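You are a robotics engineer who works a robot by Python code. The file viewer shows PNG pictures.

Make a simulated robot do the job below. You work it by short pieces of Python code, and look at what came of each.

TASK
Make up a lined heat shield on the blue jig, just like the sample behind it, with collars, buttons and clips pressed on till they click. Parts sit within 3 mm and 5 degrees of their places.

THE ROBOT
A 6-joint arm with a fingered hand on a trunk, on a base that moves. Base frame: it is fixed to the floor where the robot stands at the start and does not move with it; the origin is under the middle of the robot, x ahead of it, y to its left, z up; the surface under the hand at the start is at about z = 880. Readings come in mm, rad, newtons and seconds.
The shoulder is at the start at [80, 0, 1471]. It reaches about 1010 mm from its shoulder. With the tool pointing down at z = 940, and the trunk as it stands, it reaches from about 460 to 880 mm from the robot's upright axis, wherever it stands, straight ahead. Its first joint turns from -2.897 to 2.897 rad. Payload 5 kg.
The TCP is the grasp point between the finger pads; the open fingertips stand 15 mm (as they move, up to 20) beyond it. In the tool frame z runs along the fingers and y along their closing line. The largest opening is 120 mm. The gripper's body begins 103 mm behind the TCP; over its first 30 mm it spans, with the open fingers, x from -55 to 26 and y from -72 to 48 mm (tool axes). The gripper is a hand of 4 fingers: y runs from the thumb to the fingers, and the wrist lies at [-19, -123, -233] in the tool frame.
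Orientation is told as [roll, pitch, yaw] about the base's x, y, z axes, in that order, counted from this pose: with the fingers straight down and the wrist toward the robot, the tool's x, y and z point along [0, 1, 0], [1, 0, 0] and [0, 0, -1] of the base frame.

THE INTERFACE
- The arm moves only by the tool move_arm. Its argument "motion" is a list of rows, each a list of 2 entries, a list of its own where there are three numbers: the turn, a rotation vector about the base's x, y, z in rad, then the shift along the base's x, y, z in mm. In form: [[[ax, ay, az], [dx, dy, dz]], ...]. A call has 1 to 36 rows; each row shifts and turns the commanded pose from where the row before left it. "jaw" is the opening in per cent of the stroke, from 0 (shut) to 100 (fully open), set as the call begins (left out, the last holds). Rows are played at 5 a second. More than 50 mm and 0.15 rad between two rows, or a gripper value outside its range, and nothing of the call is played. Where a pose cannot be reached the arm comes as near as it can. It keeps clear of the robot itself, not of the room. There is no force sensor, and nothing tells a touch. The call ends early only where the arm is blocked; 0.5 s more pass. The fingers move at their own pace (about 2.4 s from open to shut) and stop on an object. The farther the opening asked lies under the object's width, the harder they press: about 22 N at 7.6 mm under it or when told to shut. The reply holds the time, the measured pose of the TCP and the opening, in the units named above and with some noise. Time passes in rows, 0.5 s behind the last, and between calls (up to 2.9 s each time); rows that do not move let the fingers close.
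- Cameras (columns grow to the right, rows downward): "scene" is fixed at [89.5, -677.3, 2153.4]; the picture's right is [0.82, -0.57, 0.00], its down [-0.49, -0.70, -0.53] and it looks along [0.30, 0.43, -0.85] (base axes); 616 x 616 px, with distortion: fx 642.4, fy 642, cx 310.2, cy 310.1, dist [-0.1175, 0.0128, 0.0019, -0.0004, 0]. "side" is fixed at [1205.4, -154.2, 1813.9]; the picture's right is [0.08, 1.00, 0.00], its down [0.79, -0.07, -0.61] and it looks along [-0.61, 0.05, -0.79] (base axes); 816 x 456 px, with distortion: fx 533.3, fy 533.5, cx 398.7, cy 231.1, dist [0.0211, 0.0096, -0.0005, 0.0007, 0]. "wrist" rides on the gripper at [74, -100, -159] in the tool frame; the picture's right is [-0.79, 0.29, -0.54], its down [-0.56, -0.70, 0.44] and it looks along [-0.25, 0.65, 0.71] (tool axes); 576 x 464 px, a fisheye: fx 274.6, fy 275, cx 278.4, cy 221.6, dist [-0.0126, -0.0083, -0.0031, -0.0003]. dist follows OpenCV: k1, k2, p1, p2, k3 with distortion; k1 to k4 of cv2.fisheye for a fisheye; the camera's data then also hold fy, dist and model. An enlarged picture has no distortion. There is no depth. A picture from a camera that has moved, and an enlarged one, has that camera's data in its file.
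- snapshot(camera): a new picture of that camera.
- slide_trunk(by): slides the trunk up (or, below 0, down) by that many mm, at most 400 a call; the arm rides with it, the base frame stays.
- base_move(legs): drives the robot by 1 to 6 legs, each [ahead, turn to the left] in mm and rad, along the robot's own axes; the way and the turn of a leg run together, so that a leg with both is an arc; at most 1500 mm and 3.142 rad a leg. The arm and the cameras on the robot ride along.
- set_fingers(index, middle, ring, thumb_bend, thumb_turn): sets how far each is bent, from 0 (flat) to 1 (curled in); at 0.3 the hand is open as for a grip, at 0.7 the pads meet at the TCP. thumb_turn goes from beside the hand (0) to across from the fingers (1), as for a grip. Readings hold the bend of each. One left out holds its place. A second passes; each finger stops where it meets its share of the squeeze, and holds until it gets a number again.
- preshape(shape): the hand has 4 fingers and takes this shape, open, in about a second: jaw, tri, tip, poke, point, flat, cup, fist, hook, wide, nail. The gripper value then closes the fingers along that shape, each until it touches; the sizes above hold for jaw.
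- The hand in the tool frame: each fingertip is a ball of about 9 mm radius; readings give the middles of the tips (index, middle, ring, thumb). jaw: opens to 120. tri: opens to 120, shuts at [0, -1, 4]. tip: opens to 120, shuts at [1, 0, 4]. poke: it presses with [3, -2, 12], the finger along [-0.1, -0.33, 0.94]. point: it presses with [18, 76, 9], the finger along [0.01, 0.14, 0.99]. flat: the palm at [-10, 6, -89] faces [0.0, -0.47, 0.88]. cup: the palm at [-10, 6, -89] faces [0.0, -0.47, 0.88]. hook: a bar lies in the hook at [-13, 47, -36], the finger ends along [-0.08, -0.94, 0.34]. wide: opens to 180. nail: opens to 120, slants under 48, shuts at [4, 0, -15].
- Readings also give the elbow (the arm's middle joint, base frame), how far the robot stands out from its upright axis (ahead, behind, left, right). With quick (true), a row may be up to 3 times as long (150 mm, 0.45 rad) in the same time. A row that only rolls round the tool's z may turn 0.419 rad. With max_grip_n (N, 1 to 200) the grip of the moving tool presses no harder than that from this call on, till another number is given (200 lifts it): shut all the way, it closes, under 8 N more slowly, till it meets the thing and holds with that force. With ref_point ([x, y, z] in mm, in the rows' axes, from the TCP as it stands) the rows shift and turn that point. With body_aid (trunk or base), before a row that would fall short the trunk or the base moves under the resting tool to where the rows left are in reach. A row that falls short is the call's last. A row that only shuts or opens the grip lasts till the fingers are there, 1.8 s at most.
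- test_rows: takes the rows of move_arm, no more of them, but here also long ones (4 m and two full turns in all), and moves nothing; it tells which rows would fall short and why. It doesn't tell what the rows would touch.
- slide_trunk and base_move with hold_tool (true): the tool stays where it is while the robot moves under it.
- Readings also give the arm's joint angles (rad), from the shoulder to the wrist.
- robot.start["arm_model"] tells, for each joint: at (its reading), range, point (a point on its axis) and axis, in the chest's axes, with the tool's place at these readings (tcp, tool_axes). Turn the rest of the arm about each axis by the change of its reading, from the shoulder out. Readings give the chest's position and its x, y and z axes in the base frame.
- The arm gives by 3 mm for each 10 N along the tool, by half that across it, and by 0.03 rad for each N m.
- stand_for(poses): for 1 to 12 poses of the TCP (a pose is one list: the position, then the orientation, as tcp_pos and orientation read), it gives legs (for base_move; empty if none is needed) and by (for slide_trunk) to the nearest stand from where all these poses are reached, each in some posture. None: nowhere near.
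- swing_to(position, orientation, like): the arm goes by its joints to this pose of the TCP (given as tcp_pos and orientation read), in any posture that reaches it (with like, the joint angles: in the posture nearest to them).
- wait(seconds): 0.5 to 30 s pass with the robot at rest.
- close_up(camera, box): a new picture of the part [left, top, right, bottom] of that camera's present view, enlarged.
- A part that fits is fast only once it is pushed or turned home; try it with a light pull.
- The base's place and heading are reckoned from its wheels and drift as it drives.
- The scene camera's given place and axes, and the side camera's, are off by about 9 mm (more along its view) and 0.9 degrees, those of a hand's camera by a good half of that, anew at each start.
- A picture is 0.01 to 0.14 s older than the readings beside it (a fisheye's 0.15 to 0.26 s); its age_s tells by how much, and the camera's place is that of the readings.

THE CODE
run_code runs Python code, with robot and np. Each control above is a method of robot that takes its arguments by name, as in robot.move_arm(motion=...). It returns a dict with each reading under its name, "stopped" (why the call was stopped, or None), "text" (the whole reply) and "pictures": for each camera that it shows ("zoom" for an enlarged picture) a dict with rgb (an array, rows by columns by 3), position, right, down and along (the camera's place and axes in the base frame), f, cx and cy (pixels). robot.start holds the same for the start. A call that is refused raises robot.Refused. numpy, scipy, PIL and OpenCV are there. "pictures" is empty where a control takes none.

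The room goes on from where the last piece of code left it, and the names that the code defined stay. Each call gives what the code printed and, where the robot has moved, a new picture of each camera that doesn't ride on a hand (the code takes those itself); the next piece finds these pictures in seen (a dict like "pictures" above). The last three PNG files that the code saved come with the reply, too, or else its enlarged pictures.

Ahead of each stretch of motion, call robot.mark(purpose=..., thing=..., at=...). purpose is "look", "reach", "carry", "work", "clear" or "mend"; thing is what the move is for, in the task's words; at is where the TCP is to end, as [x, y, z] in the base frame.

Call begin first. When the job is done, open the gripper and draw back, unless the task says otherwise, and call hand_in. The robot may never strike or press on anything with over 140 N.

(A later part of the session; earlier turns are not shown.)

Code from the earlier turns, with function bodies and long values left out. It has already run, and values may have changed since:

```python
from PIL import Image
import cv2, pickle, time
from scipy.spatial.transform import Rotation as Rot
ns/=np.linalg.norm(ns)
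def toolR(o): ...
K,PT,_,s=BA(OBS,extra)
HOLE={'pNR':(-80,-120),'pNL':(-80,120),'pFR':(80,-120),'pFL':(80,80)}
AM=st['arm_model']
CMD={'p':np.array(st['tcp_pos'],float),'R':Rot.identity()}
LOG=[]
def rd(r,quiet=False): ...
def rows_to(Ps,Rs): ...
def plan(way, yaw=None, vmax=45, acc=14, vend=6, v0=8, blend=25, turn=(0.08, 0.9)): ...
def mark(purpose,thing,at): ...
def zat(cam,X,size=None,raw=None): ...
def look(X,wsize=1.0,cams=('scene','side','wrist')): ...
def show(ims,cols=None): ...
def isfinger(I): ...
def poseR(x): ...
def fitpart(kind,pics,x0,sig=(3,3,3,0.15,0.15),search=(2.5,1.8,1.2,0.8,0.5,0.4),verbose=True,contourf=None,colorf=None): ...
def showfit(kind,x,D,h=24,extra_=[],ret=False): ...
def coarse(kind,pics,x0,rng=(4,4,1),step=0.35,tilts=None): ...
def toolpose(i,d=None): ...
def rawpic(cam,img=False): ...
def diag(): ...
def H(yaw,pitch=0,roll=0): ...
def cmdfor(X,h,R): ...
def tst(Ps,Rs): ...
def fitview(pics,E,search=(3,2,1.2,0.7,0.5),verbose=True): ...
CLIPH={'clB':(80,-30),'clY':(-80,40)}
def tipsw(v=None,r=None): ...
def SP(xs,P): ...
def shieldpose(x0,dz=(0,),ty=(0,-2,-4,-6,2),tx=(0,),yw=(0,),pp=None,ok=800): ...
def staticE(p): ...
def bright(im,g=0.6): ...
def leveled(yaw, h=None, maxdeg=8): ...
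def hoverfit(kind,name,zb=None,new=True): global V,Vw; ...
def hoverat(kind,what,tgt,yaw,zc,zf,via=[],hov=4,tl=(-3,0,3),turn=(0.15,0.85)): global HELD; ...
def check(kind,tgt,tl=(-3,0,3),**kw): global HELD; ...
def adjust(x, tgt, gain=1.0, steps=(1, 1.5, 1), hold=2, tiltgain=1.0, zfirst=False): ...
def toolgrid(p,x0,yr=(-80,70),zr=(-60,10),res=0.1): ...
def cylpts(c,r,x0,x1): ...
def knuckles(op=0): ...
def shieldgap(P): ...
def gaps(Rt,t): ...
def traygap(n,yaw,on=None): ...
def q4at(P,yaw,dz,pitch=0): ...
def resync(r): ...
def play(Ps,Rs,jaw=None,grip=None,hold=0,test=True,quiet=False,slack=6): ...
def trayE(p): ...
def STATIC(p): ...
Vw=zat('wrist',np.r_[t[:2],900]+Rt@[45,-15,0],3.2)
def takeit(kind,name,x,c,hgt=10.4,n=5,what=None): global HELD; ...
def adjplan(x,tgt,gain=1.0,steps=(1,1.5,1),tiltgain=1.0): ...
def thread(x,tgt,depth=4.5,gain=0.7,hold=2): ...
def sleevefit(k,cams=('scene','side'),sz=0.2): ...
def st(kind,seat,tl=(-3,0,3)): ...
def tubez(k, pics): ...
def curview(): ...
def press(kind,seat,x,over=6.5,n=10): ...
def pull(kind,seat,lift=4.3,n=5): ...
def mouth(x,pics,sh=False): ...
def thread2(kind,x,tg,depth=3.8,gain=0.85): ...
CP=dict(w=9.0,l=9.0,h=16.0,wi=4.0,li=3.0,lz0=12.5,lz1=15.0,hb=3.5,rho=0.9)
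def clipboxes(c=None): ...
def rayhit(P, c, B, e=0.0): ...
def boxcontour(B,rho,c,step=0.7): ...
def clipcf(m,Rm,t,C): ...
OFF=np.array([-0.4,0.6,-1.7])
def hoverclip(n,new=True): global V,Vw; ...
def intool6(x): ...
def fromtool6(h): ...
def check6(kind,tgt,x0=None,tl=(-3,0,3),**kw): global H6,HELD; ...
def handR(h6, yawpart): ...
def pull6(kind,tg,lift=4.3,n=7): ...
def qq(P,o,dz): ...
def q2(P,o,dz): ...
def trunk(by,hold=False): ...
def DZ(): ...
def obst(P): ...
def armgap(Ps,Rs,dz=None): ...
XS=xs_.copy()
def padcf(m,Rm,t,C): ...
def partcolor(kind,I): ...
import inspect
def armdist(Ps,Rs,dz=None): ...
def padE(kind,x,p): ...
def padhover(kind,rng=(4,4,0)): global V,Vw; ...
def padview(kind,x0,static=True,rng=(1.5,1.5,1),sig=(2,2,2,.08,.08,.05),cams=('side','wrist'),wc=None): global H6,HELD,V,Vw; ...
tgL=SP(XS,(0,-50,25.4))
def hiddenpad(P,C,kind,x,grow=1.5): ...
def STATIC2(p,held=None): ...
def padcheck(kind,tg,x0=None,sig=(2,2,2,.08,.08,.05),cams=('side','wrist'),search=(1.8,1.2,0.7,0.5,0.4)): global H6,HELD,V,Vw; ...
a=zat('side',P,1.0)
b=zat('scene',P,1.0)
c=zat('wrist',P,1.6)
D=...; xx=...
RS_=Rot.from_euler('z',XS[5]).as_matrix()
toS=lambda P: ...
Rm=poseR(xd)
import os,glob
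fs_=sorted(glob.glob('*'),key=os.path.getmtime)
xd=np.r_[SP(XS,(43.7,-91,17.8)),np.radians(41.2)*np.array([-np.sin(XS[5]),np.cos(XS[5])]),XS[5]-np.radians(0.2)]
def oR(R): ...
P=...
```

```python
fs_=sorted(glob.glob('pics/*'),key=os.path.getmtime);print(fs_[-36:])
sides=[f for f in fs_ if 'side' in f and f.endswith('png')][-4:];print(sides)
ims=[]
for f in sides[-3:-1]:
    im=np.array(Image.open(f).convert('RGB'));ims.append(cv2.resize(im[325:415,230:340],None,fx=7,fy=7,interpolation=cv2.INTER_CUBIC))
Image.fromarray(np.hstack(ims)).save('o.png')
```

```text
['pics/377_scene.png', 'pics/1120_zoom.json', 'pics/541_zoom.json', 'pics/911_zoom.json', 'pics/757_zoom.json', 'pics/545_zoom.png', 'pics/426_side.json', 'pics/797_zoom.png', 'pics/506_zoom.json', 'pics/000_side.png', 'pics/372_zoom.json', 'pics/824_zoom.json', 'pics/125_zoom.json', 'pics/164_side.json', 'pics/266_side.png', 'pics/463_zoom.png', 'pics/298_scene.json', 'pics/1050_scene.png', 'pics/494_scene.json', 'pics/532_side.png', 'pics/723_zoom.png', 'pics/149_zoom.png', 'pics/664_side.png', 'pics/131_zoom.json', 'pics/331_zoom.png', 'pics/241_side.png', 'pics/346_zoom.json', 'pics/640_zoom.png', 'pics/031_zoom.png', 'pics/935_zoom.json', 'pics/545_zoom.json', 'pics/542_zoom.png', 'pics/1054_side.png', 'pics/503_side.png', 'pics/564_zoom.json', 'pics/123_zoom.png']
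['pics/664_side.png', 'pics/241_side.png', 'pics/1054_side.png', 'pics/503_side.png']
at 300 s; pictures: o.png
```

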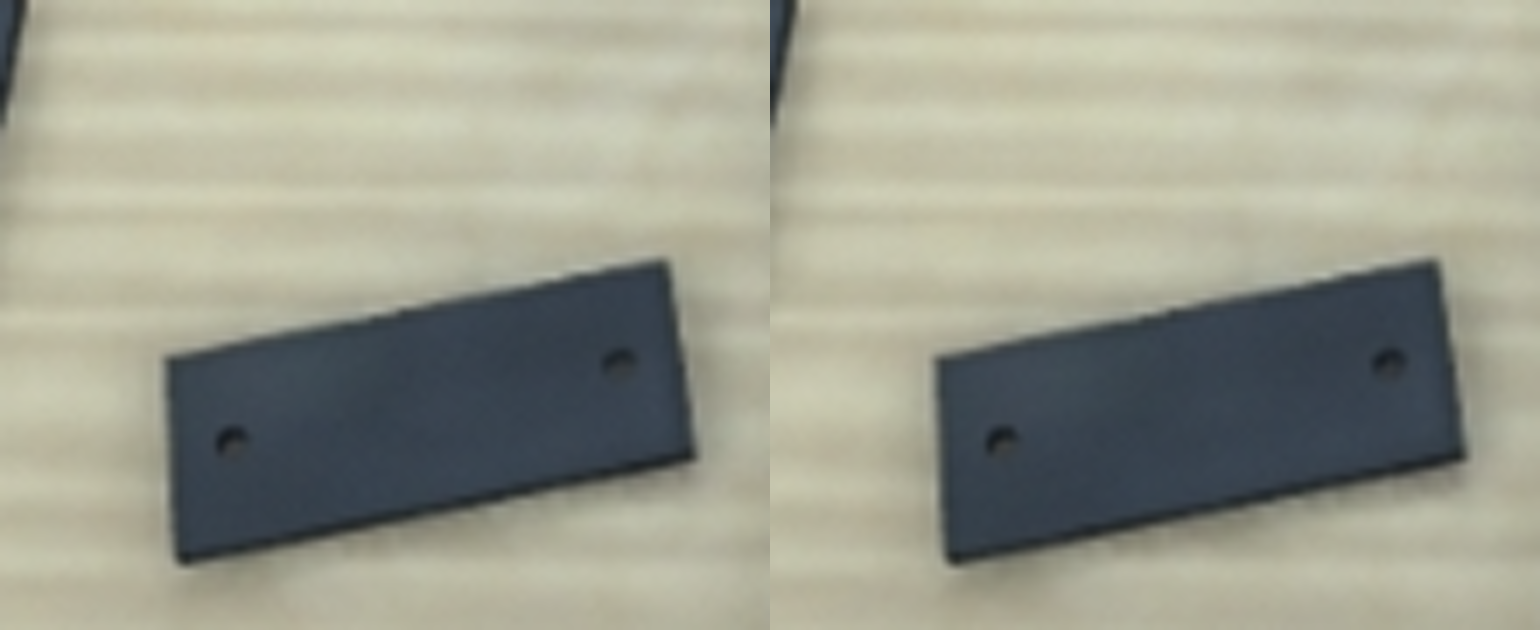

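```python
sides=sorted([f for f in fs_ if f.endswith('_side.png')],key=lambda f:int(f.split('/')[1].split('_')[0]))[-5:];print(sides)
base=rawpic('side');ims=[]
for f,x0 in((sides[-3],np.r_[830.5,-311.1,905,0,0,np.radians(6.7)]),(sides[-2],np.r_[830.5,-311.1,975,0,0,np.radians(6.7)])):
    im=np.array(Image.open(f).convert('RGB'));ims.append(cv2.resize(im[325:415,230:340],None,fx=7,fy=7,interpolation=cv2.INTER_CUBIC))
    p=dict(base,rgb=im)
    try:
        xx,D=fitpart('padL',[p],x0,sig=(3,3,.3,.2,.2,.1),search=(3,2.5,2,1.5))
    except Exception as e: print(e)
Image.fromarray(np.hstack(ims)).save('o.png')
```

```text
['pics/1101_side.png', 'pics/1109_side.png', 'pics/1114_side.png', 'pics/1125_side.png', 'pics/1131_side.png']
padL pos [ 829.78 -311.73  905.11] tilt deg [-1.52 -0.19  7.24] n [172] inl 152 med 0.08 sd [0.13 0.05 0.29] [0.38 0.24 0.14]
padL pos [ 830.31 -311.83  975.05] tilt deg [ 0.23 -0.82  7.09] n [137] inl 103 med 0.09 sd [0.15 0.07 0.29] [0.38 0.22 0.16]
at 300 s; pictures: o.png
```

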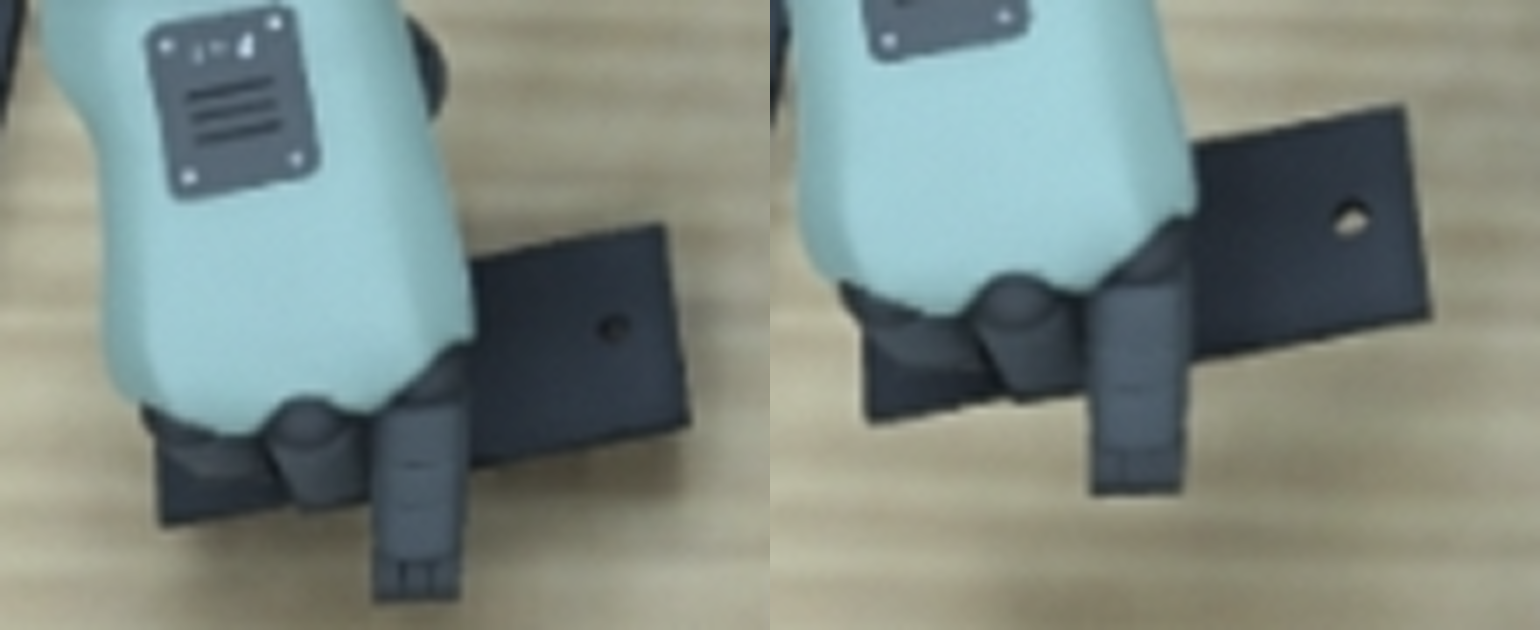

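```python
print({k:v for k,v in PT.items() if k[:2] in('ss','sb','sc','sa','sp') or k[0]=='s'},ns)
f0=sorted([f for f in fs_ if f.endswith('_side.png')],key=lambda f:int(f.split('/')[1].split('_')[0]))
A=np.array(Image.open(f0[0]).convert('RGB')).astype(float);B=np.array(Image.open(f0[-1]).convert('RGB')).astype(float)
o=np.hstack([A[295:450,330:590],B[295:450,330:590],np.clip(np.abs(A-B)*4,0,255)[295:450,330:590]]).astype(np.uint8)
Image.fromarray(cv2.resize(o,None,fx=2.3,fy=2.3,interpolation=cv2.INTER_CUBIC)).save('o.png')
print([ (l[0],l[6],l[5][0],l[5][3]) for l in LOG if 107<l[0]<135])
```

```text
{'sh0': array([583.22, 194.56, 902.02]), 'sh1': array([423.27, 203.63, 902.03]), 'sh2': array([588.14, 284.56, 902.05]), 'sh3': array([594.35, 394.25, 902.03]), 'sh5': array([432.12, 363.42, 902.03]), 'sl0': array([ 637.61, -265.15,  921.06]), 'sl1': array([ 516.43, -276.82,  921.04]), 'sl2': array([ 486.74, -356.31,  920.96]), 'sl3': array([ 564.25, -470.06,  921.04]), 'ss0': array([734.73,  91.06, 937.79]), 'ss1': array([ 867.99,   43.56, 1022.6 ]), 'ss2': array([ 856.88, -156.11, 1022.76]), 'ss3': array([ 721.42, -148.56,  937.93])} [-0.54  0.03  0.84]
[(107.3, 32.3, [3.3, 26.7, -14.5], [3.5, -26.8, -16.3]), (108.6, 32.3, [3.3, 26.7, -14.5], [3.5, -26.8, -16.3]), (109.7, 32.3, [3.3, 26.7, -14.5], [3.5, -26.8, -16.3]), (111.2, 16.3, [3.8, 15.2, -13.6], [3.2, -20.0, -18.0]), (112.6, 14.8, [4.5, 15.0, -14.4], [3.2, -20.0, -18.0]), (115.1, 14.7, [4.5, 15.0, -14.4], [3.2, -20.0, -18.0]), (116.3, 14.6, [4.5, 15.0, -14.4], [2.7, -20.1, -16.5]), (117.6, 14.5, [4.5, 15.0, -14.4], [2.7, -20.1, -16.5]), (119.0, 30.9, [3.0, 24.6, -14.0], [2.7, -26.3, -15.7]), (122.2, 31.0, [3.0, 24.6, -14.0], [2.7, -26.3, -15.7]), (123.2, 31.1, [3.0, 24.6, -14.0], [2.7, -26.3, -15.7]), (124.8, 18.0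, [6.0, 16.4, -15.3], [3.0, -20.3, -16.8]), (129.0, 13.9, [5.1, 15.1, -13.8], [2.7, -20.2, -15.6]), (130.1, 13.9, [5.1, 15.1, -13.8], [2.7, -20.2, -15.6]), (131.4, 13.9, [5.1, 15.1, -13.8], [2.7, -20.2, -15.6]), (132.4, 13.9, [5.1, 15.1, -13.8], [2.7, -20.2, -15.6]), (133.9, 32.1, [3.6, 24.8, -13.3], [2.4, -26.4, -16.9]), (134.5, 32.2, [3.6, 24.8, -13.3], [2.4, -26.4, -16.9])]
at 300 s; pictures: o.png
```

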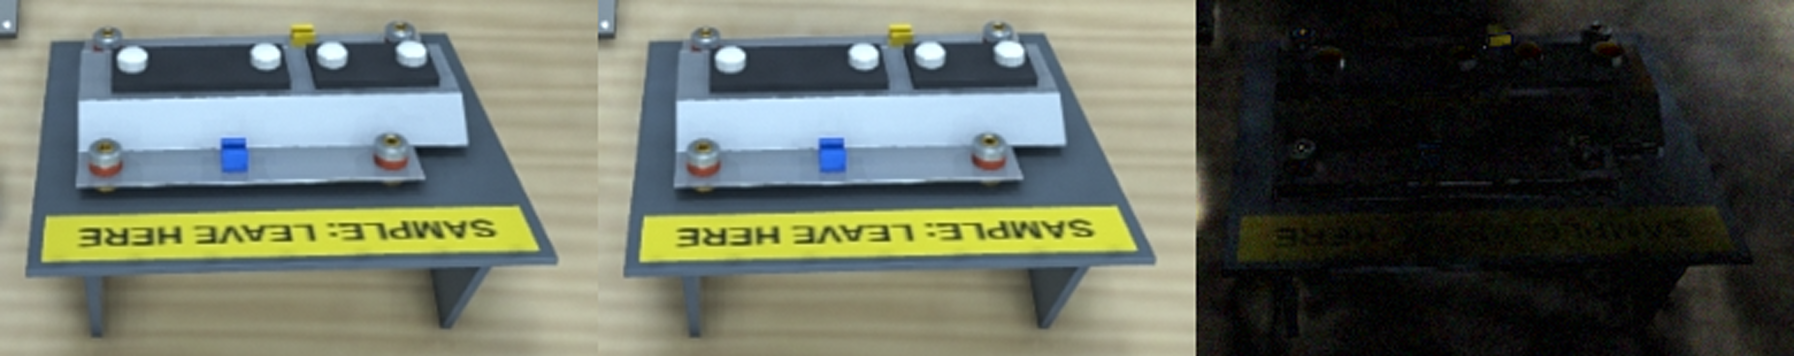

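```python
Rp=H(np.degrees(XS[5]),-8);hb=np.array([18,74.7,0.])
for P in((50,-85,75),(44,-85,36),(35,-85,38),(22,-45,38)):
    T=cmdfor(SP(XS,P),hb,Rp);print(P,T,q2(T,oR(Rp),DZ()))
T=cmdfor(SP(XS,(52,-85,68)),hb,Rp)
Ps,Rs=plan([CMD['p']+[0,0,25],T],Rp,blend=[(15,15)],v0=5,acc=8,vend=4,turn=(0.3,1.0));print(Ps,tst(Ps,Rs),armdist(Ps,Rs))
print(AM['range'])
T2=cmdfor(SP(XS,(22,-45,38)),hb,Rp);print(robot.test_rows(motion=rows_to([T,T2],[Rp,Rp]))['text'])
```

```text
(50, -85, 75) [ 461.47 -118.67  972.48] ok q2 -0.02 q4 2.53 q6 -1.77 ex 106
(44, -85, 36) [ 455.49 -118.35  933.48] ok q2 -0.12 q4 2.48 q6 -1.63 ex 70
(35, -85, 38) [ 446.5  -117.88  935.48] ok q2 -0.14 q4 2.50 q6 -1.64 ex 65
(22, -45, 38) [435.6  -77.26 935.48] ok q2 -0.21 q4 2.57 q6 -1.61 ex 36
[[ 488.76  -70.06  954.94]
 [ 488.12  -71.3   967.56]
 [ 479.57  -87.76  971.55]
 [ 470.63 -104.99  968.18]
 [ 465.26 -115.33  966.16]
 [ 463.47 -118.77  965.48]] every row is in reach [(181, [141, -18, 938]), (178, [152, -22, 940]), (188, [139, -23, 938]), (201, [117, -18, 935]), (209, [105, -14, 934]), (211, [101, -13, 933])]
[[-2.86234, 2.86234], [-1.15192, 2.16421], [0.0, 0.0], [0.03491, 2.56563], [-2.86234, 2.86234], [-2.00713, 2.00713], [-3.00197, 3.00197]]
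every row is in reach
fingertips at the last pose, as now bent (base frame): [[442.0, -70.0, 948.0], [422.0, -86.0, 988.0], [416.0, -107.0, 996.0], [416.0, -71.0, 946.0]]
at 300 s; pictures: scene, side
```

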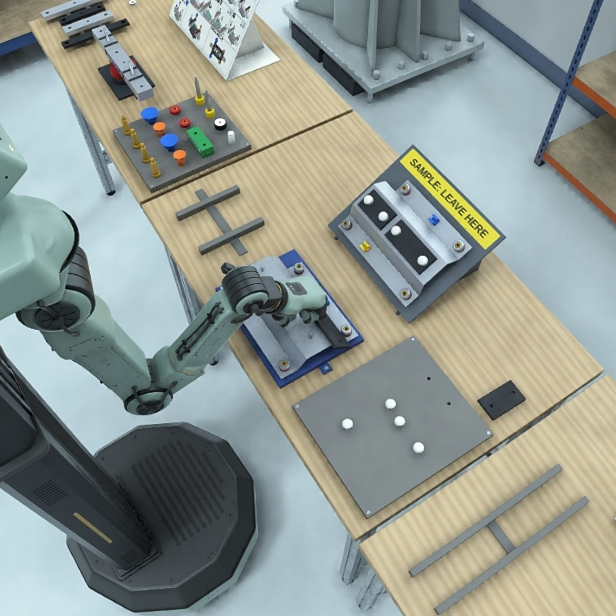

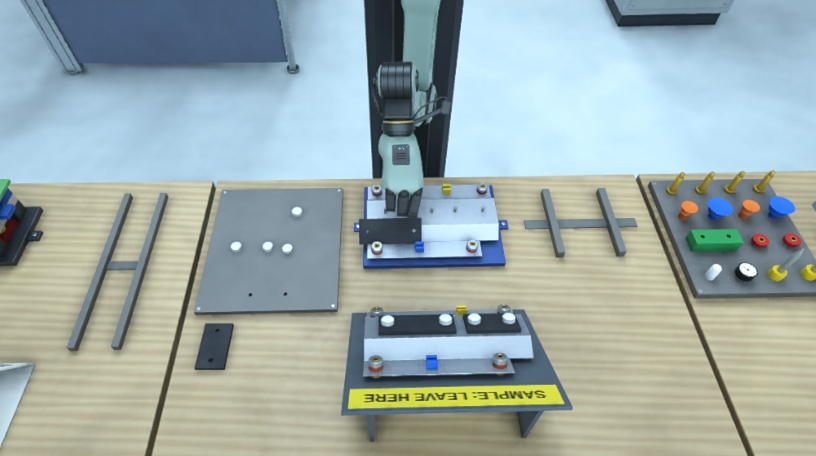

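```python
Rp=H(np.degrees(XS[5]),-6)
for P in((44,-85,36),(22,-45,38)):
    T=cmdfor(SP(XS,P),hb,Rp);print(P,T,q2(T,oR(Rp),DZ()+28))
mark('mend','long pad',cmdfor(SP(XS,(44,-85,36)),hb,Rp))
trunk(28)
r=rd(robot.preshape(shape='point'));hb=np.array(r['fingertips'][0]);print(r['shape'])
nS=np.array([np.sin(np.radians(41.2)),0,np.cos(np.radians(41.2))]);EDG=np.array([35,-85,25.4])
T=cmdfor(SP(XS,EDG+nS*20),hb,Rp)
Ps,Rs=plan([T+[6,0,22],T],Rp,blend=[(30,15)],v0=5,acc=8,vend=3,turn=(0.0,0.7));print(Ps,tst(Ps,Rs))
tips_=np.array(r['fingertips'])
for P,R_ in zip(Ps,Rs): print(toS(P+OFF+tips_@(R_.as_matrix()@toolR([0,0,0])).T).round().tolist())
V=look(SP(XS,(30,-70,50)),2.2);show([V['side']['rgb'],V['scene']['rgb'],V['wrist']['rgb']])
```

```text
(44, -85, 36) [ 455.17 -118.33  936.07] ok q2 -0.14 q4 2.43 q6 -1.59 ex 63
(22, -45, 38) [435.28 -77.24 938.07] ok q2 -0.23 q4 2.51 q6 -1.56 ex 28
t 301.1 stop None tcp [488.9, -66.9, 975.3] meas-cmd [ 0.14  3.16 -2.72] ori [-0.004, 0.0, -0.038] w 0.0 chestz 1368.1
   tips [[6.0, 4.9, -14.8], [-10.9, -3.6, -60.7], [-33.4, -7.7, -68.7], [3.7, -9.0, -16.8]] bend [0.76, 0.95, 0.97, 0.53, 1.0]
t 302.7 stop None tcp [488.5, -66.9, 975.5] meas-cmd [-0.26  3.16 -2.52] ori [-0.004, -0.002, -0.039] w 0.0 chestz 1368.2
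   tips [[17.6, 77.8, -1.4], [-11.3, -8.0, -64.9], [-33.0, -13.5, -68.5], [22.4, 39.1, -32.1]] bend [0.26, 0.99, 0.97, 0.97, 0.6]
point
[[ 487.    -73.26  976.87]
 [ 482.43  -81.59  973.88]
 [ 475.04  -95.03  969.02]
 [ 465.43 -110.95  960.13]
 [ 459.35 -117.75  949.11]
 [ 457.03 -118.    941.02]
 [ 456.43 -118.    938.8 ]] every row is in reach
[[77.0, -38.0, 71.0], [-9.0, -68.0, 134.0], [-15.0, -89.0, 137.0], [38.0, -33.0, 101.0]]
[[73.0, -47.0, 70.0], [-15.0, -76.0, 131.0], [-20.0, -98.0, 134.0], [33.0, -42.0, 99.0]]
[[66.0, -61.0, 67.0], [-23.0, -90.0, 125.0], [-29.0, -112.0, 129.0], [25.0, -56.0, 95.0]]
[[57.0, -77.0, 61.0], [-35.0, -106.0, 116.0], [-41.0, -128.0, 119.0], [15.0, -73.0, 88.0]]
[[51.0, -85.0, 51.0], [-41.0, -114.0, 105.0], [-47.0, -135.0, 108.0], [9.0, -80.0, 77.0]]
[[49.0, -85.0, 43.0], [-43.0, -114.0, 97.0], [-49.0, -136.0, 100.0], [7.0, -80.0, 69.0]]
[[48.0, -85.0, 40.0], [-44.0, -114.0, 95.0], [-50.0, -136.0, 98.0], [6.0, -80.0, 67.0]]
at 303 s; pictures: scene, side, v0172.png
```

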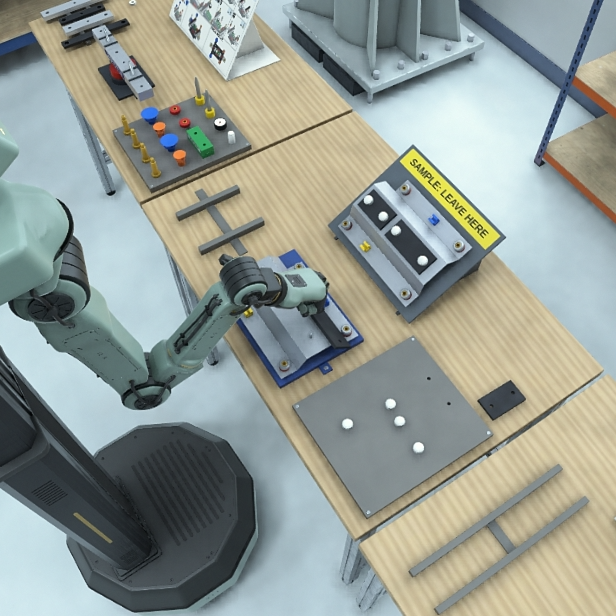

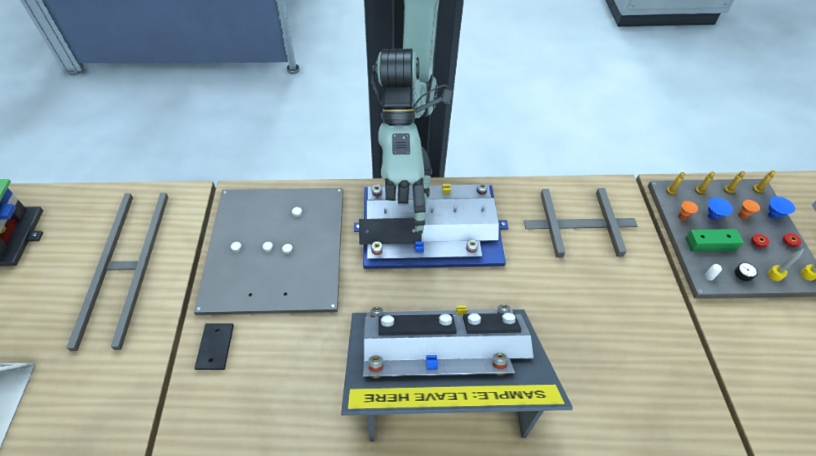

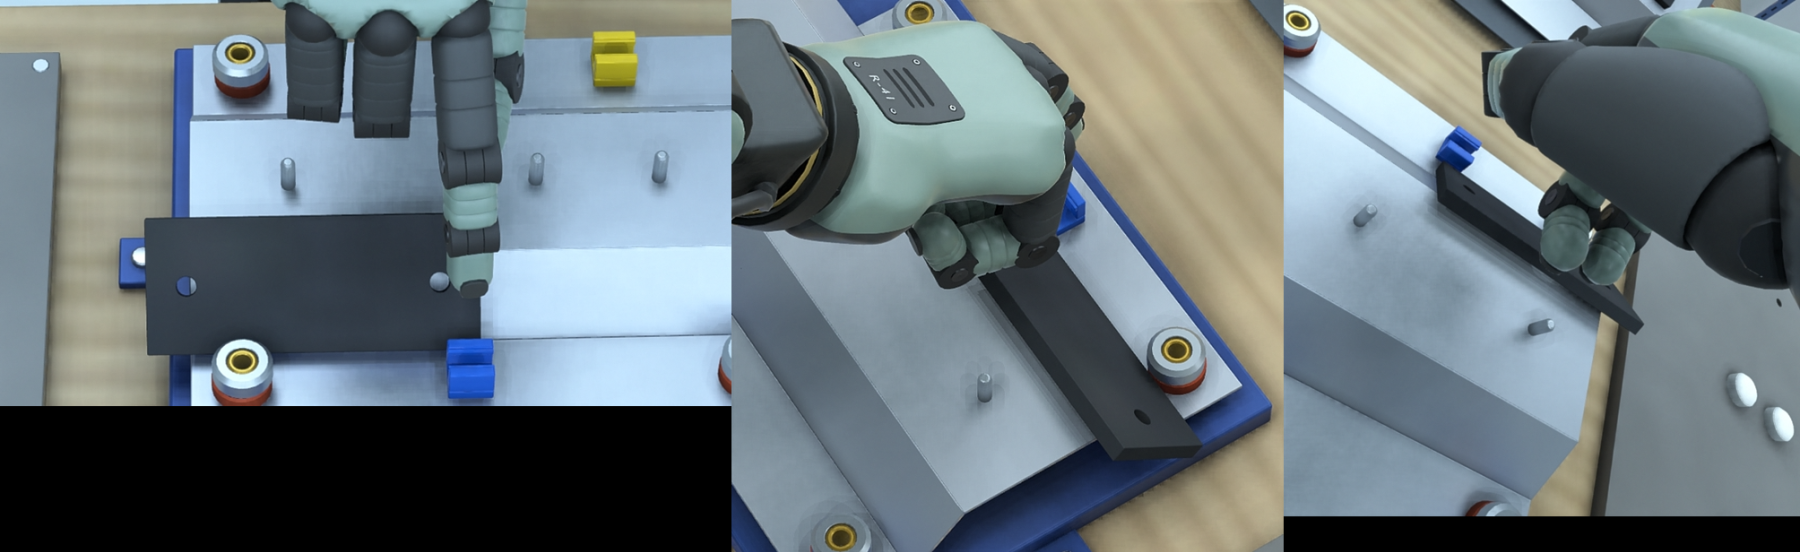

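```python
r=play(Ps,Rs,hold=2)
def dragview(xg,cams=('side','scene'),sig=(3,3,3,.1,.1,.1),search=(2.5,1.8,1.2,0.8,0.5,0.4)):
    global V,Vw
    Rt,t=toolpose(curview());V=look(xg[:3],1.8);Vw=zat('wrist',np.r_[t[:2],900]+Rt@[45,-15,0],3.0)
    fitview([Vw,V['wrist']],STATIC2(Vw,('padL',xg)));diag()
    x,D=fitpart('padL',[V[c] for c in cams],xg,sig=sig,search=search);Rm=poseR(x)
    for sy in(-1,1): print([toS(x[:3]+Rm@[sx*27,sy*66,0]).round(1).tolist() for sx in(-1,1)])
    tb=tipsw()[0];print('ball',toS(tb),'in pad',(tb-x[:3])@Rm)
    return x,showfit('padL',x,D,h=80,ret=True)+[V['wrist']['rgb']]
x,ims=dragview(xd);show(ims)
```

```text
t 304.7 stop None tcp [455.3, -116.5, 938.2] meas-cmd [-1.13  1.5  -0.6 ] ori [-0.003, -0.102, -0.053] w 0.0 chestz 1368.2
   tips [[18.3, 75.3, 0.4], [-12.1, -8.0, -68.5], [-33.6, -12.3, -74.1], [21.5, 36.0, -32.4]] bend [0.28, 1.0, 1.0, 0.99, 0.87]
view 124 d [-0.61  1.39  0.13  0.14  0.98 -0.7 ] n 561 inl 457 med 0.1 sd [0.06 0.2  0.14]
true-cmd [-0.52  1.68 -1.98] read-cmd [-1.13  1.5  -0.6 ] fk-cmd [-1.    2.6  -2.02] rot true-cmd [-0.61  1.39  0.13] q [0.504, -0.14, 0.0, 2.435, 0.3, -1.597, -0.335]
padL pos [ 530.12 -109.47  925.27] tilt deg [ 2.31 40.81 -3.2 ] n [272, 174] inl 329 med 0.11 sd [0.03 0.04 0.05] [0.06 0.12 0.04]
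[[23.8, -156.8, 36.7], [64.7, -156.9, 1.4]]
[[24.4, -24.8, 36.8], [65.2, -24.9, 1.4]]
ball [ 45.7  -83.22  37.99] in pad [-11.5    7.63  15.05]
at 305 s; pictures: scene, side, v0173.png
```

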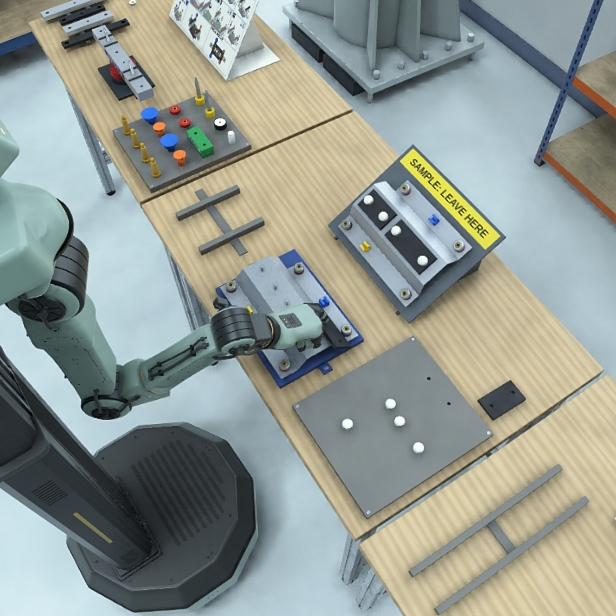

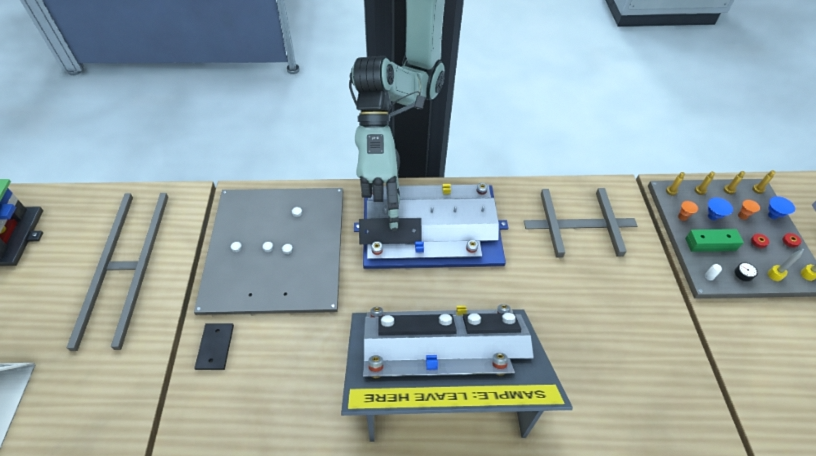

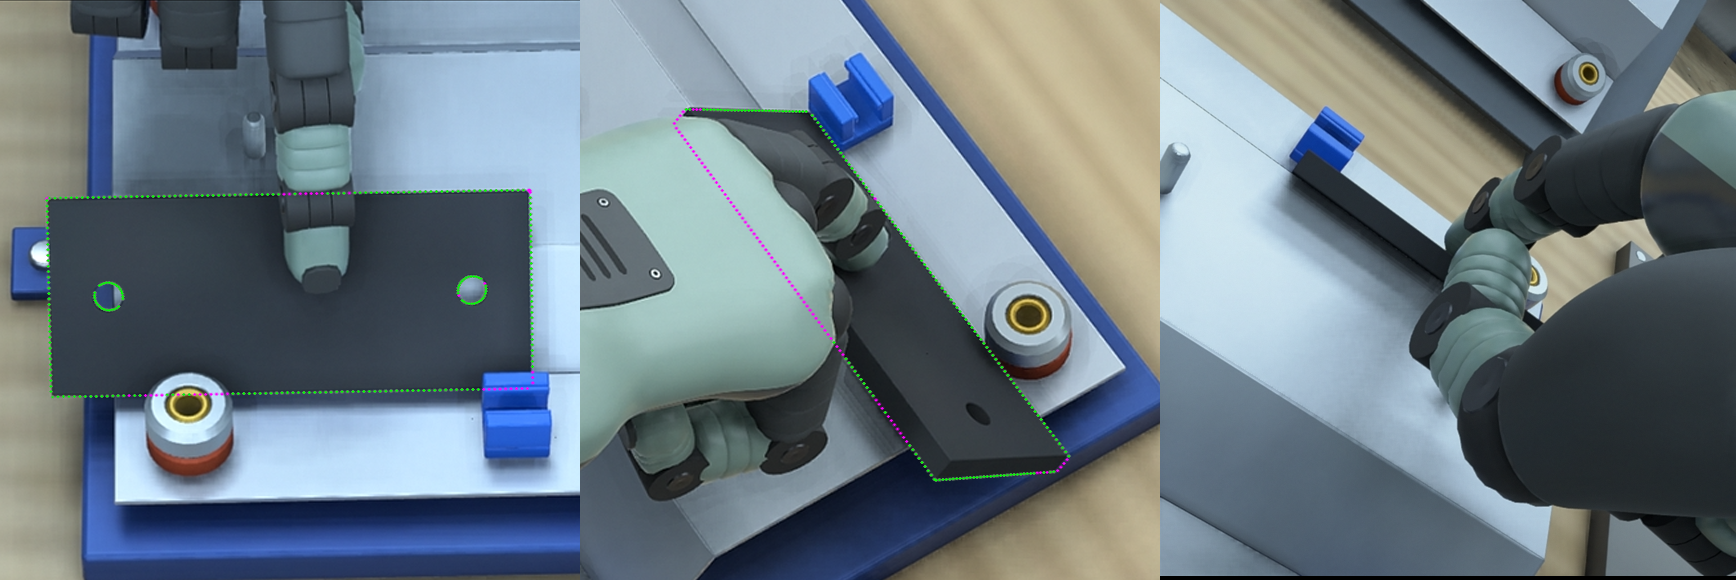

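```python
b0=toS(tipsw()[0]);c0_=CMD['p'].copy()
def ballto(pts): return [c0_+RS_@(np.array(p,float)-b0) for p in pts]
way=[(44.2,-83.5,36.3),(43,-84,35),(40.8,-84,36.6),(37.8,-84,37.5),(34.5,-84,37.7),(31,-84,37.7),(28,-84,37.7)]
Ps=ballto(way);r=play(Ps,[CMD['R']]*len(Ps),hold=1)
V=look(SP(XS,(40,-90,28)),1.8);show([V['side']['rgb'],V['scene']['rgb'],V['wrist']['rgb']])
```

```text
t 306.8 stop None tcp [441.7, -116.5, 937.9] meas-cmd [ 2.98  1.36 -0.61] ori [-0.002, -0.11, -0.056] w 0.0 chestz 1368.3
   tips [[17.9, 81.6, -3.6], [-12.1, -8.0, -68.5], [-33.6, -12.3, -74.1], [21.5, 36.0, -32.4]] bend [0.24, 1.0, 1.0, 0.99, 0.87]
at 307 s; pictures: scene, side, v0174.png
```

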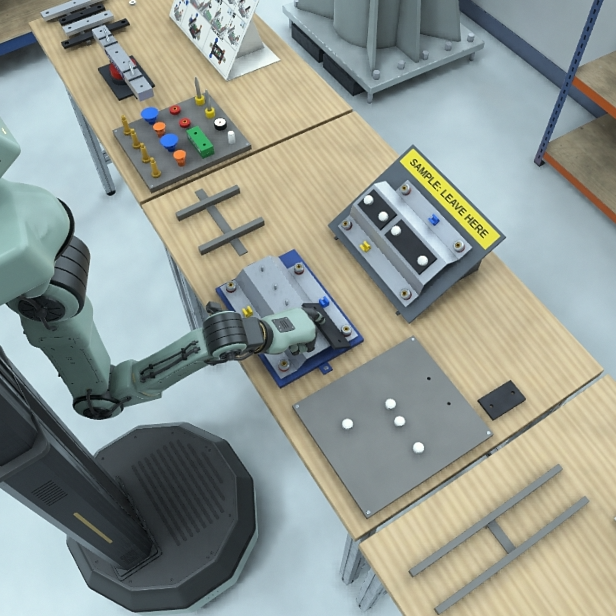

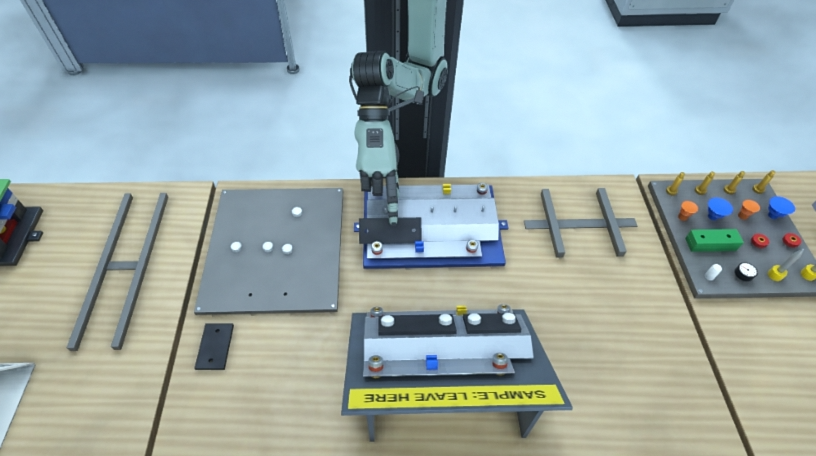

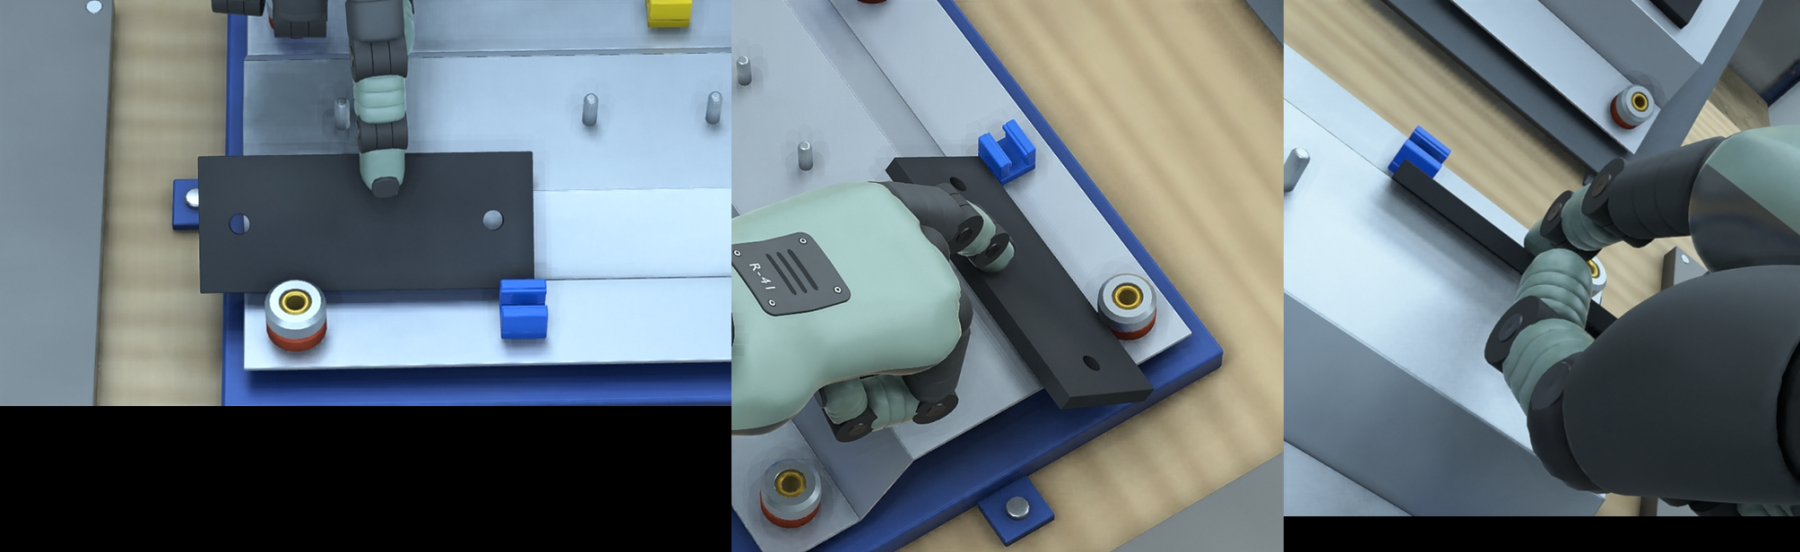

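```python
x,ims=dragview(xd);show(ims);xs,D=shieldpose(XS,dz=(0,),ty=(0,));print(xs)
a=zat('scene',SP(XS,(62,-125,8)),0.55);b=zat('wrist',SP(XS,(60,-30,10)),0.6);c=zat('side',SP(XS,(62,-120,8)),0.6);show([bright(a['rgb']),bright(b['rgb']),bright(c['rgb'])])
```

```text
view 125 d [-1.3  -3.96 -0.73  1.91 -0.03  0.41] n 544 inl 462 med 0.11 sd [0.1  0.24 0.22]
true-cmd [ 2.29  0.64 -0.87] read-cmd [ 2.98  1.36 -0.61] fk-cmd [ 0.95  2.27 -0.35] rot true-cmd [-1.3  -3.96 -0.73] q [0.538, -0.18, 0.0, 2.471, 0.323, -1.592, -0.356]
padL pos [ 529.39 -109.5   925.79] tilt deg [ 2.16 37.7  -3.34] n [258, 201] inl 369 med 0.07 sd [0.02 0.04 0.04] [0.05 0.07 0.04]
[[22.0, -156.8, 36.2], [64.7, -157.0, 3.1]]
[[22.8, -24.8, 36.1], [65.5, -25.0, 3.0]]
ball [ 36.66 -85.36  43.87] in pad [-20.52   5.49  14.8 ]
pose [490.02 -16.26 906.14] [ 0.01 -0.03 -3.2 ] n [222, 238, 401] inl 669 med 0.13 sd [0.03 0.05 0.05] [0.03 0.04 0.02]
score 598
[490.02 -16.26 906.14   0.    -0.    -0.06]
at 307 s; pictures: v0175.png, v0176.png
```

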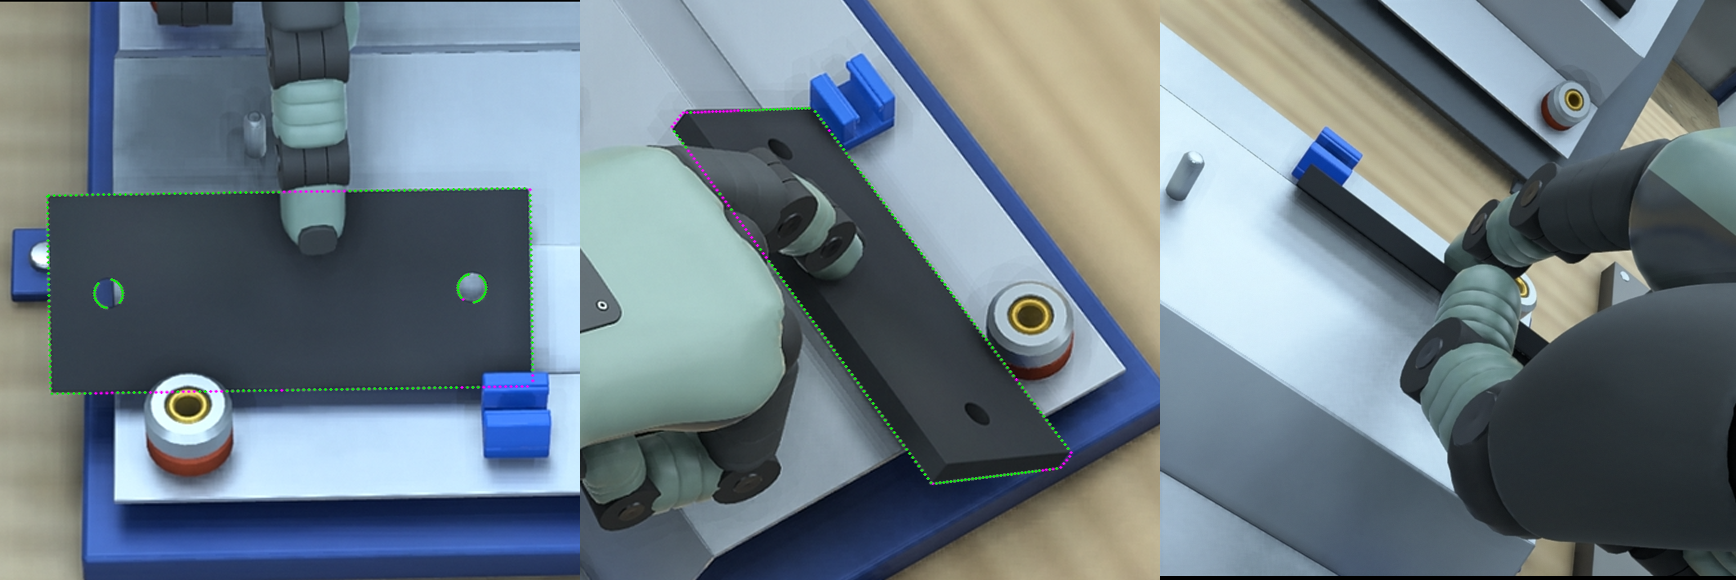

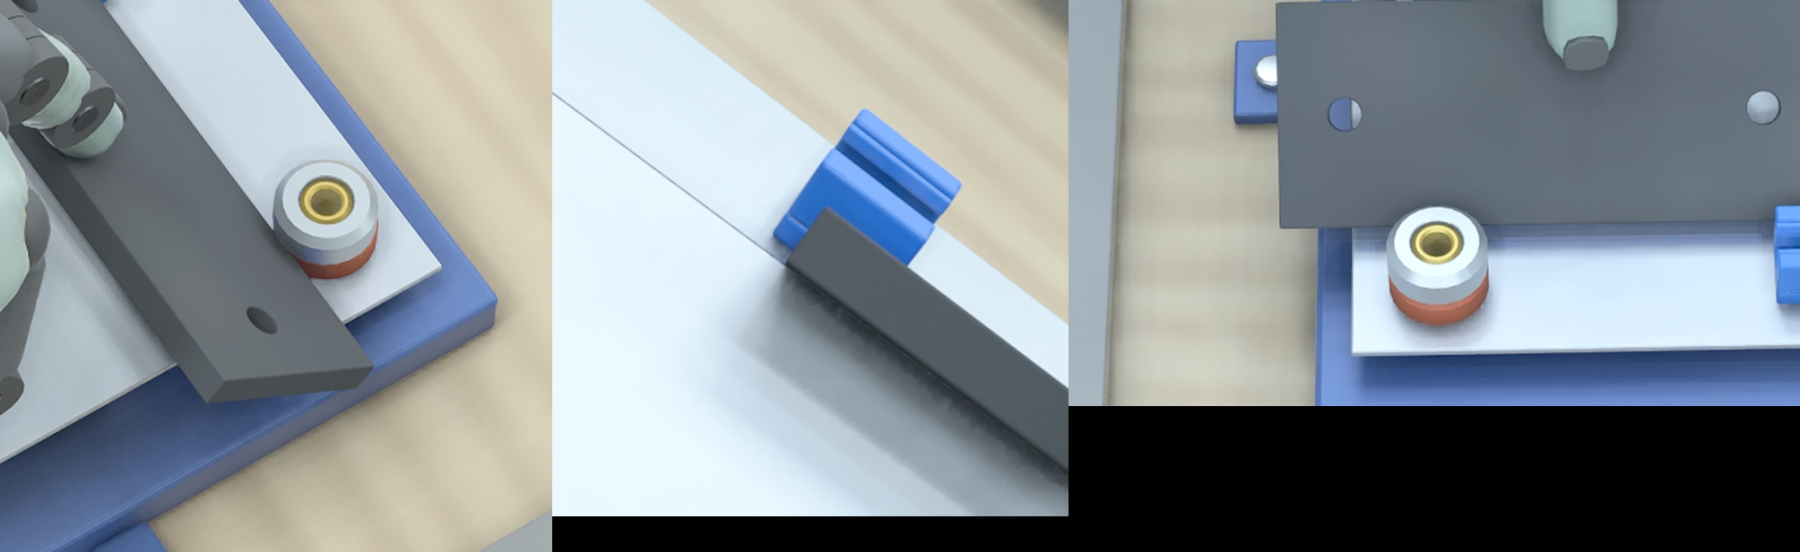

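```python
XS=xs.copy();XS[3:5]=0
way=[(33,-84,39.5),(41,-83.5,43),(46,-77,48),(45,-58,50),(43,-34,49),(40,-15,46),(36,-10,40),(35,-11,36.3)]
Ps=ballto(way);r=play(Ps,[CMD['R']]*len(Ps),hold=2,slack=8)
x,ims=dragview(xd);show(ims)
```

```text
t 309.0 stop None tcp [448.5, -42.2, 935.6] meas-cmd [-1.    3.12 -1.51] ori [-0.003, -0.101, -0.052] w 115.2 chestz 1369.1
   tips [[17.5, 74.8, -0.4], [-12.1, -8.0, -68.5], [-33.6, -12.3, -74.1], [21.5, 36.0, -32.4]] bend [0.28, 1.0, 1.0, 0.99, 0.87]
view 126 d [-1.    4.82 -0.31 -1.1   1.3   0.08] n 502 inl 395 med 0.11 sd [0.06 0.21 0.1 ]
true-cmd [-1.73  2.4  -1.52] read-cmd [-1.    3.12 -1.51] fk-cmd [-2.21  2.95  0.07] rot true-cmd [-1.    4.82 -0.31] q [0.236, -0.23, 0.0, 2.512, 0.122, -1.543, -0.14]
padL pos [ 529.38 -109.34  925.12] tilt deg [ 2.29 40.79 -3.16] n [282, 221] inl 415 med 0.05 sd [0.02 0.04 0.04] [0.05 0.06 0.03]
[[23.5, -156.9, 36.6], [64.3, -157.0, 1.3]]
[[23.9, -24.9, 36.7], [64.8, -25.0, 1.4]]
ball [ 33.59 -11.33  37.29] in pad [-20.13  79.56   6.73]
at 309 s; pictures: scene, side, v0177.png
```

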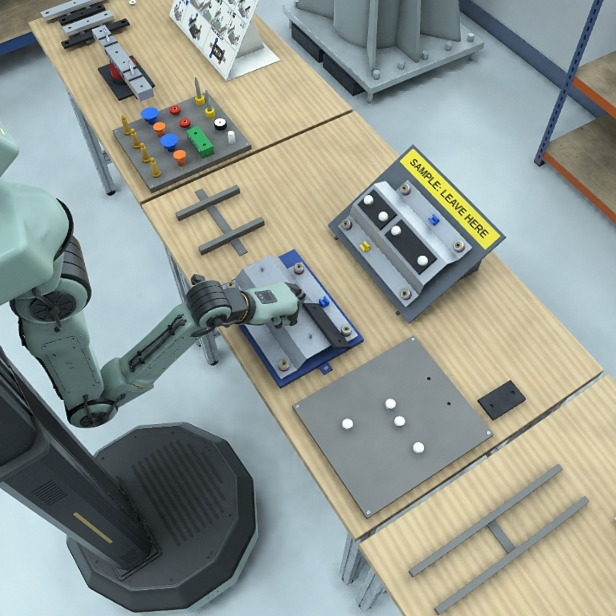

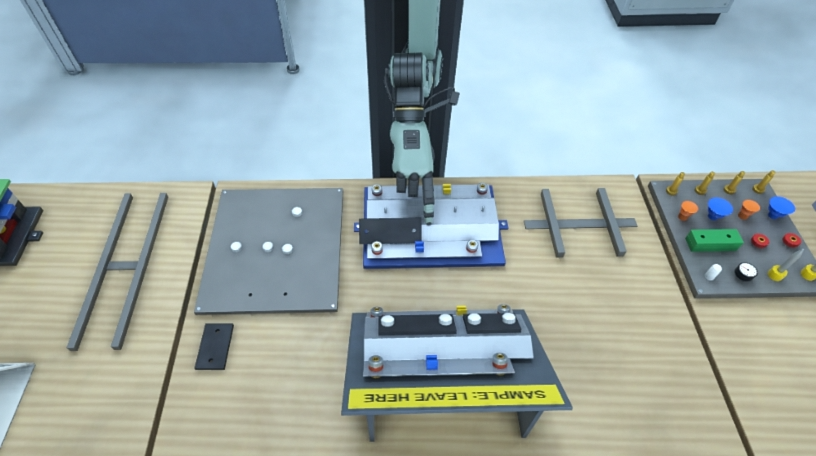

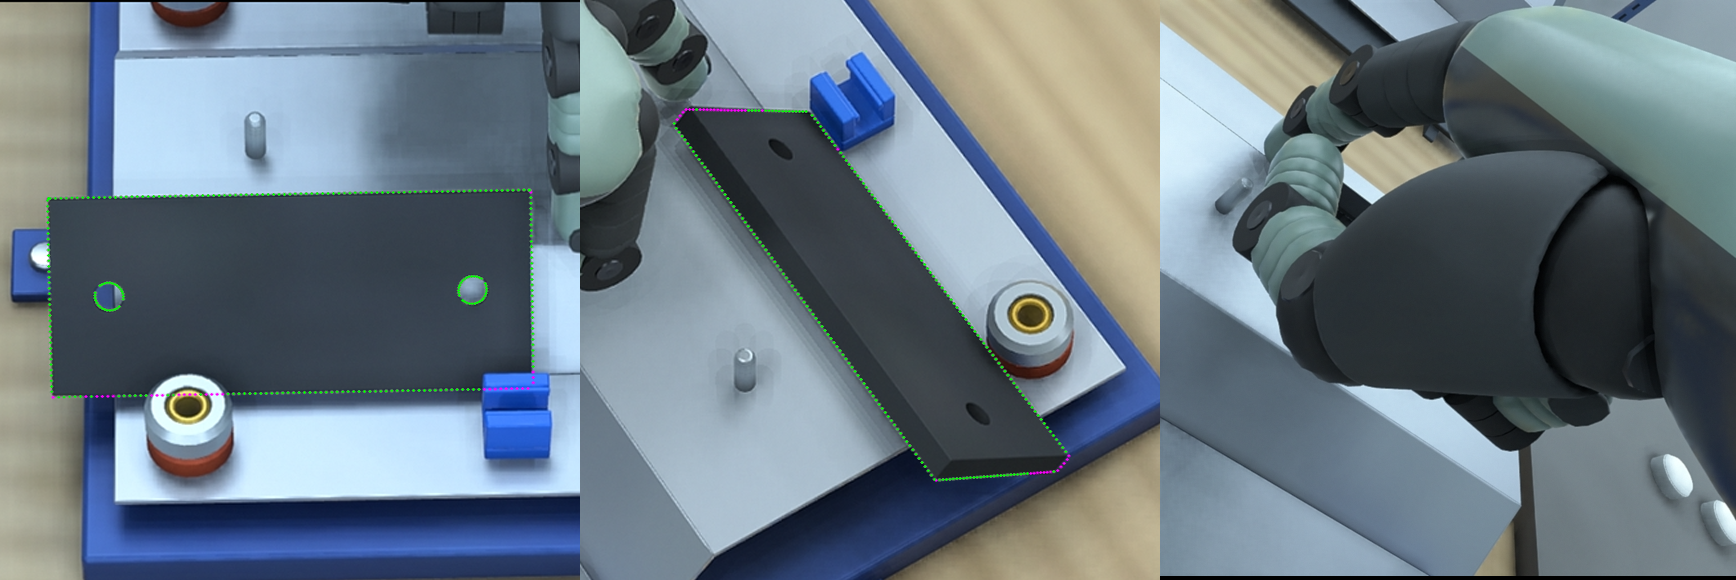

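```python
b0=toS(tipsw()[0]);c0_=CMD['p'].copy()
way=[(34.2,y,36.3) for y in(-14.5,-19,-26,-34,-42,-47.5,-50)]
Ps=ballto(way);r=play(Ps,[CMD['R']]*len(Ps),hold=1)
xg=x+np.r_[RS_@[0,-33,0],0,0,0];V=look(xg[:3],1.8);xg=coarse('padL',[V['side'],V['scene']],xg,(3,4,0),step=0.5)
x,ims=dragview(xg);show(ims)
```

```text
t 310.7 stop None tcp [447.1, -80.7, 933.3] meas-cmd [-1.    3.27 -2.82] ori [-0.002, -0.103, -0.053] w 0.2 chestz 1369.1
   tips [[17.5, 74.8, -0.4], [-12.1, -8.0, -68.5], [-33.6, -12.3, -74.1], [21.5, 36.0, -32.4]] bend [0.28, 1.0, 1.0, 0.99, 0.87]
view 127 d [-1.94  2.7   0.62 -0.17  2.68 -0.26] n 513 inl 440 med 0.09 sd [0.06 0.2  0.1 ]
true-cmd [-0.79  3.82 -2.31] read-cmd [-1.    3.27 -2.82] fk-cmd [-1.36  2.83 -1.16] rot true-cmd [-1.94  2.7   0.62] q [0.396, -0.204, 0.0, 2.482, 0.23, -1.559, -0.262]
padL pos [ 528.54 -141.68  924.89] tilt deg [ 2.21 39.07 -1.65] n [283, 227] inl 413 med 0.07 sd [0.02 0.04 0.04] [0.05 0.06 0.03]
[[25.2, -189.9, 34.6], [67.0, -188.6, 0.6]]
[[22.9, -57.9, 36.9], [64.8, -56.6, 2.9]]
ball [ 35.02 -48.46  35.65] in pad [-16.58  75.23   6.62]
at 311 s; pictures: scene, side, v0178.png
```

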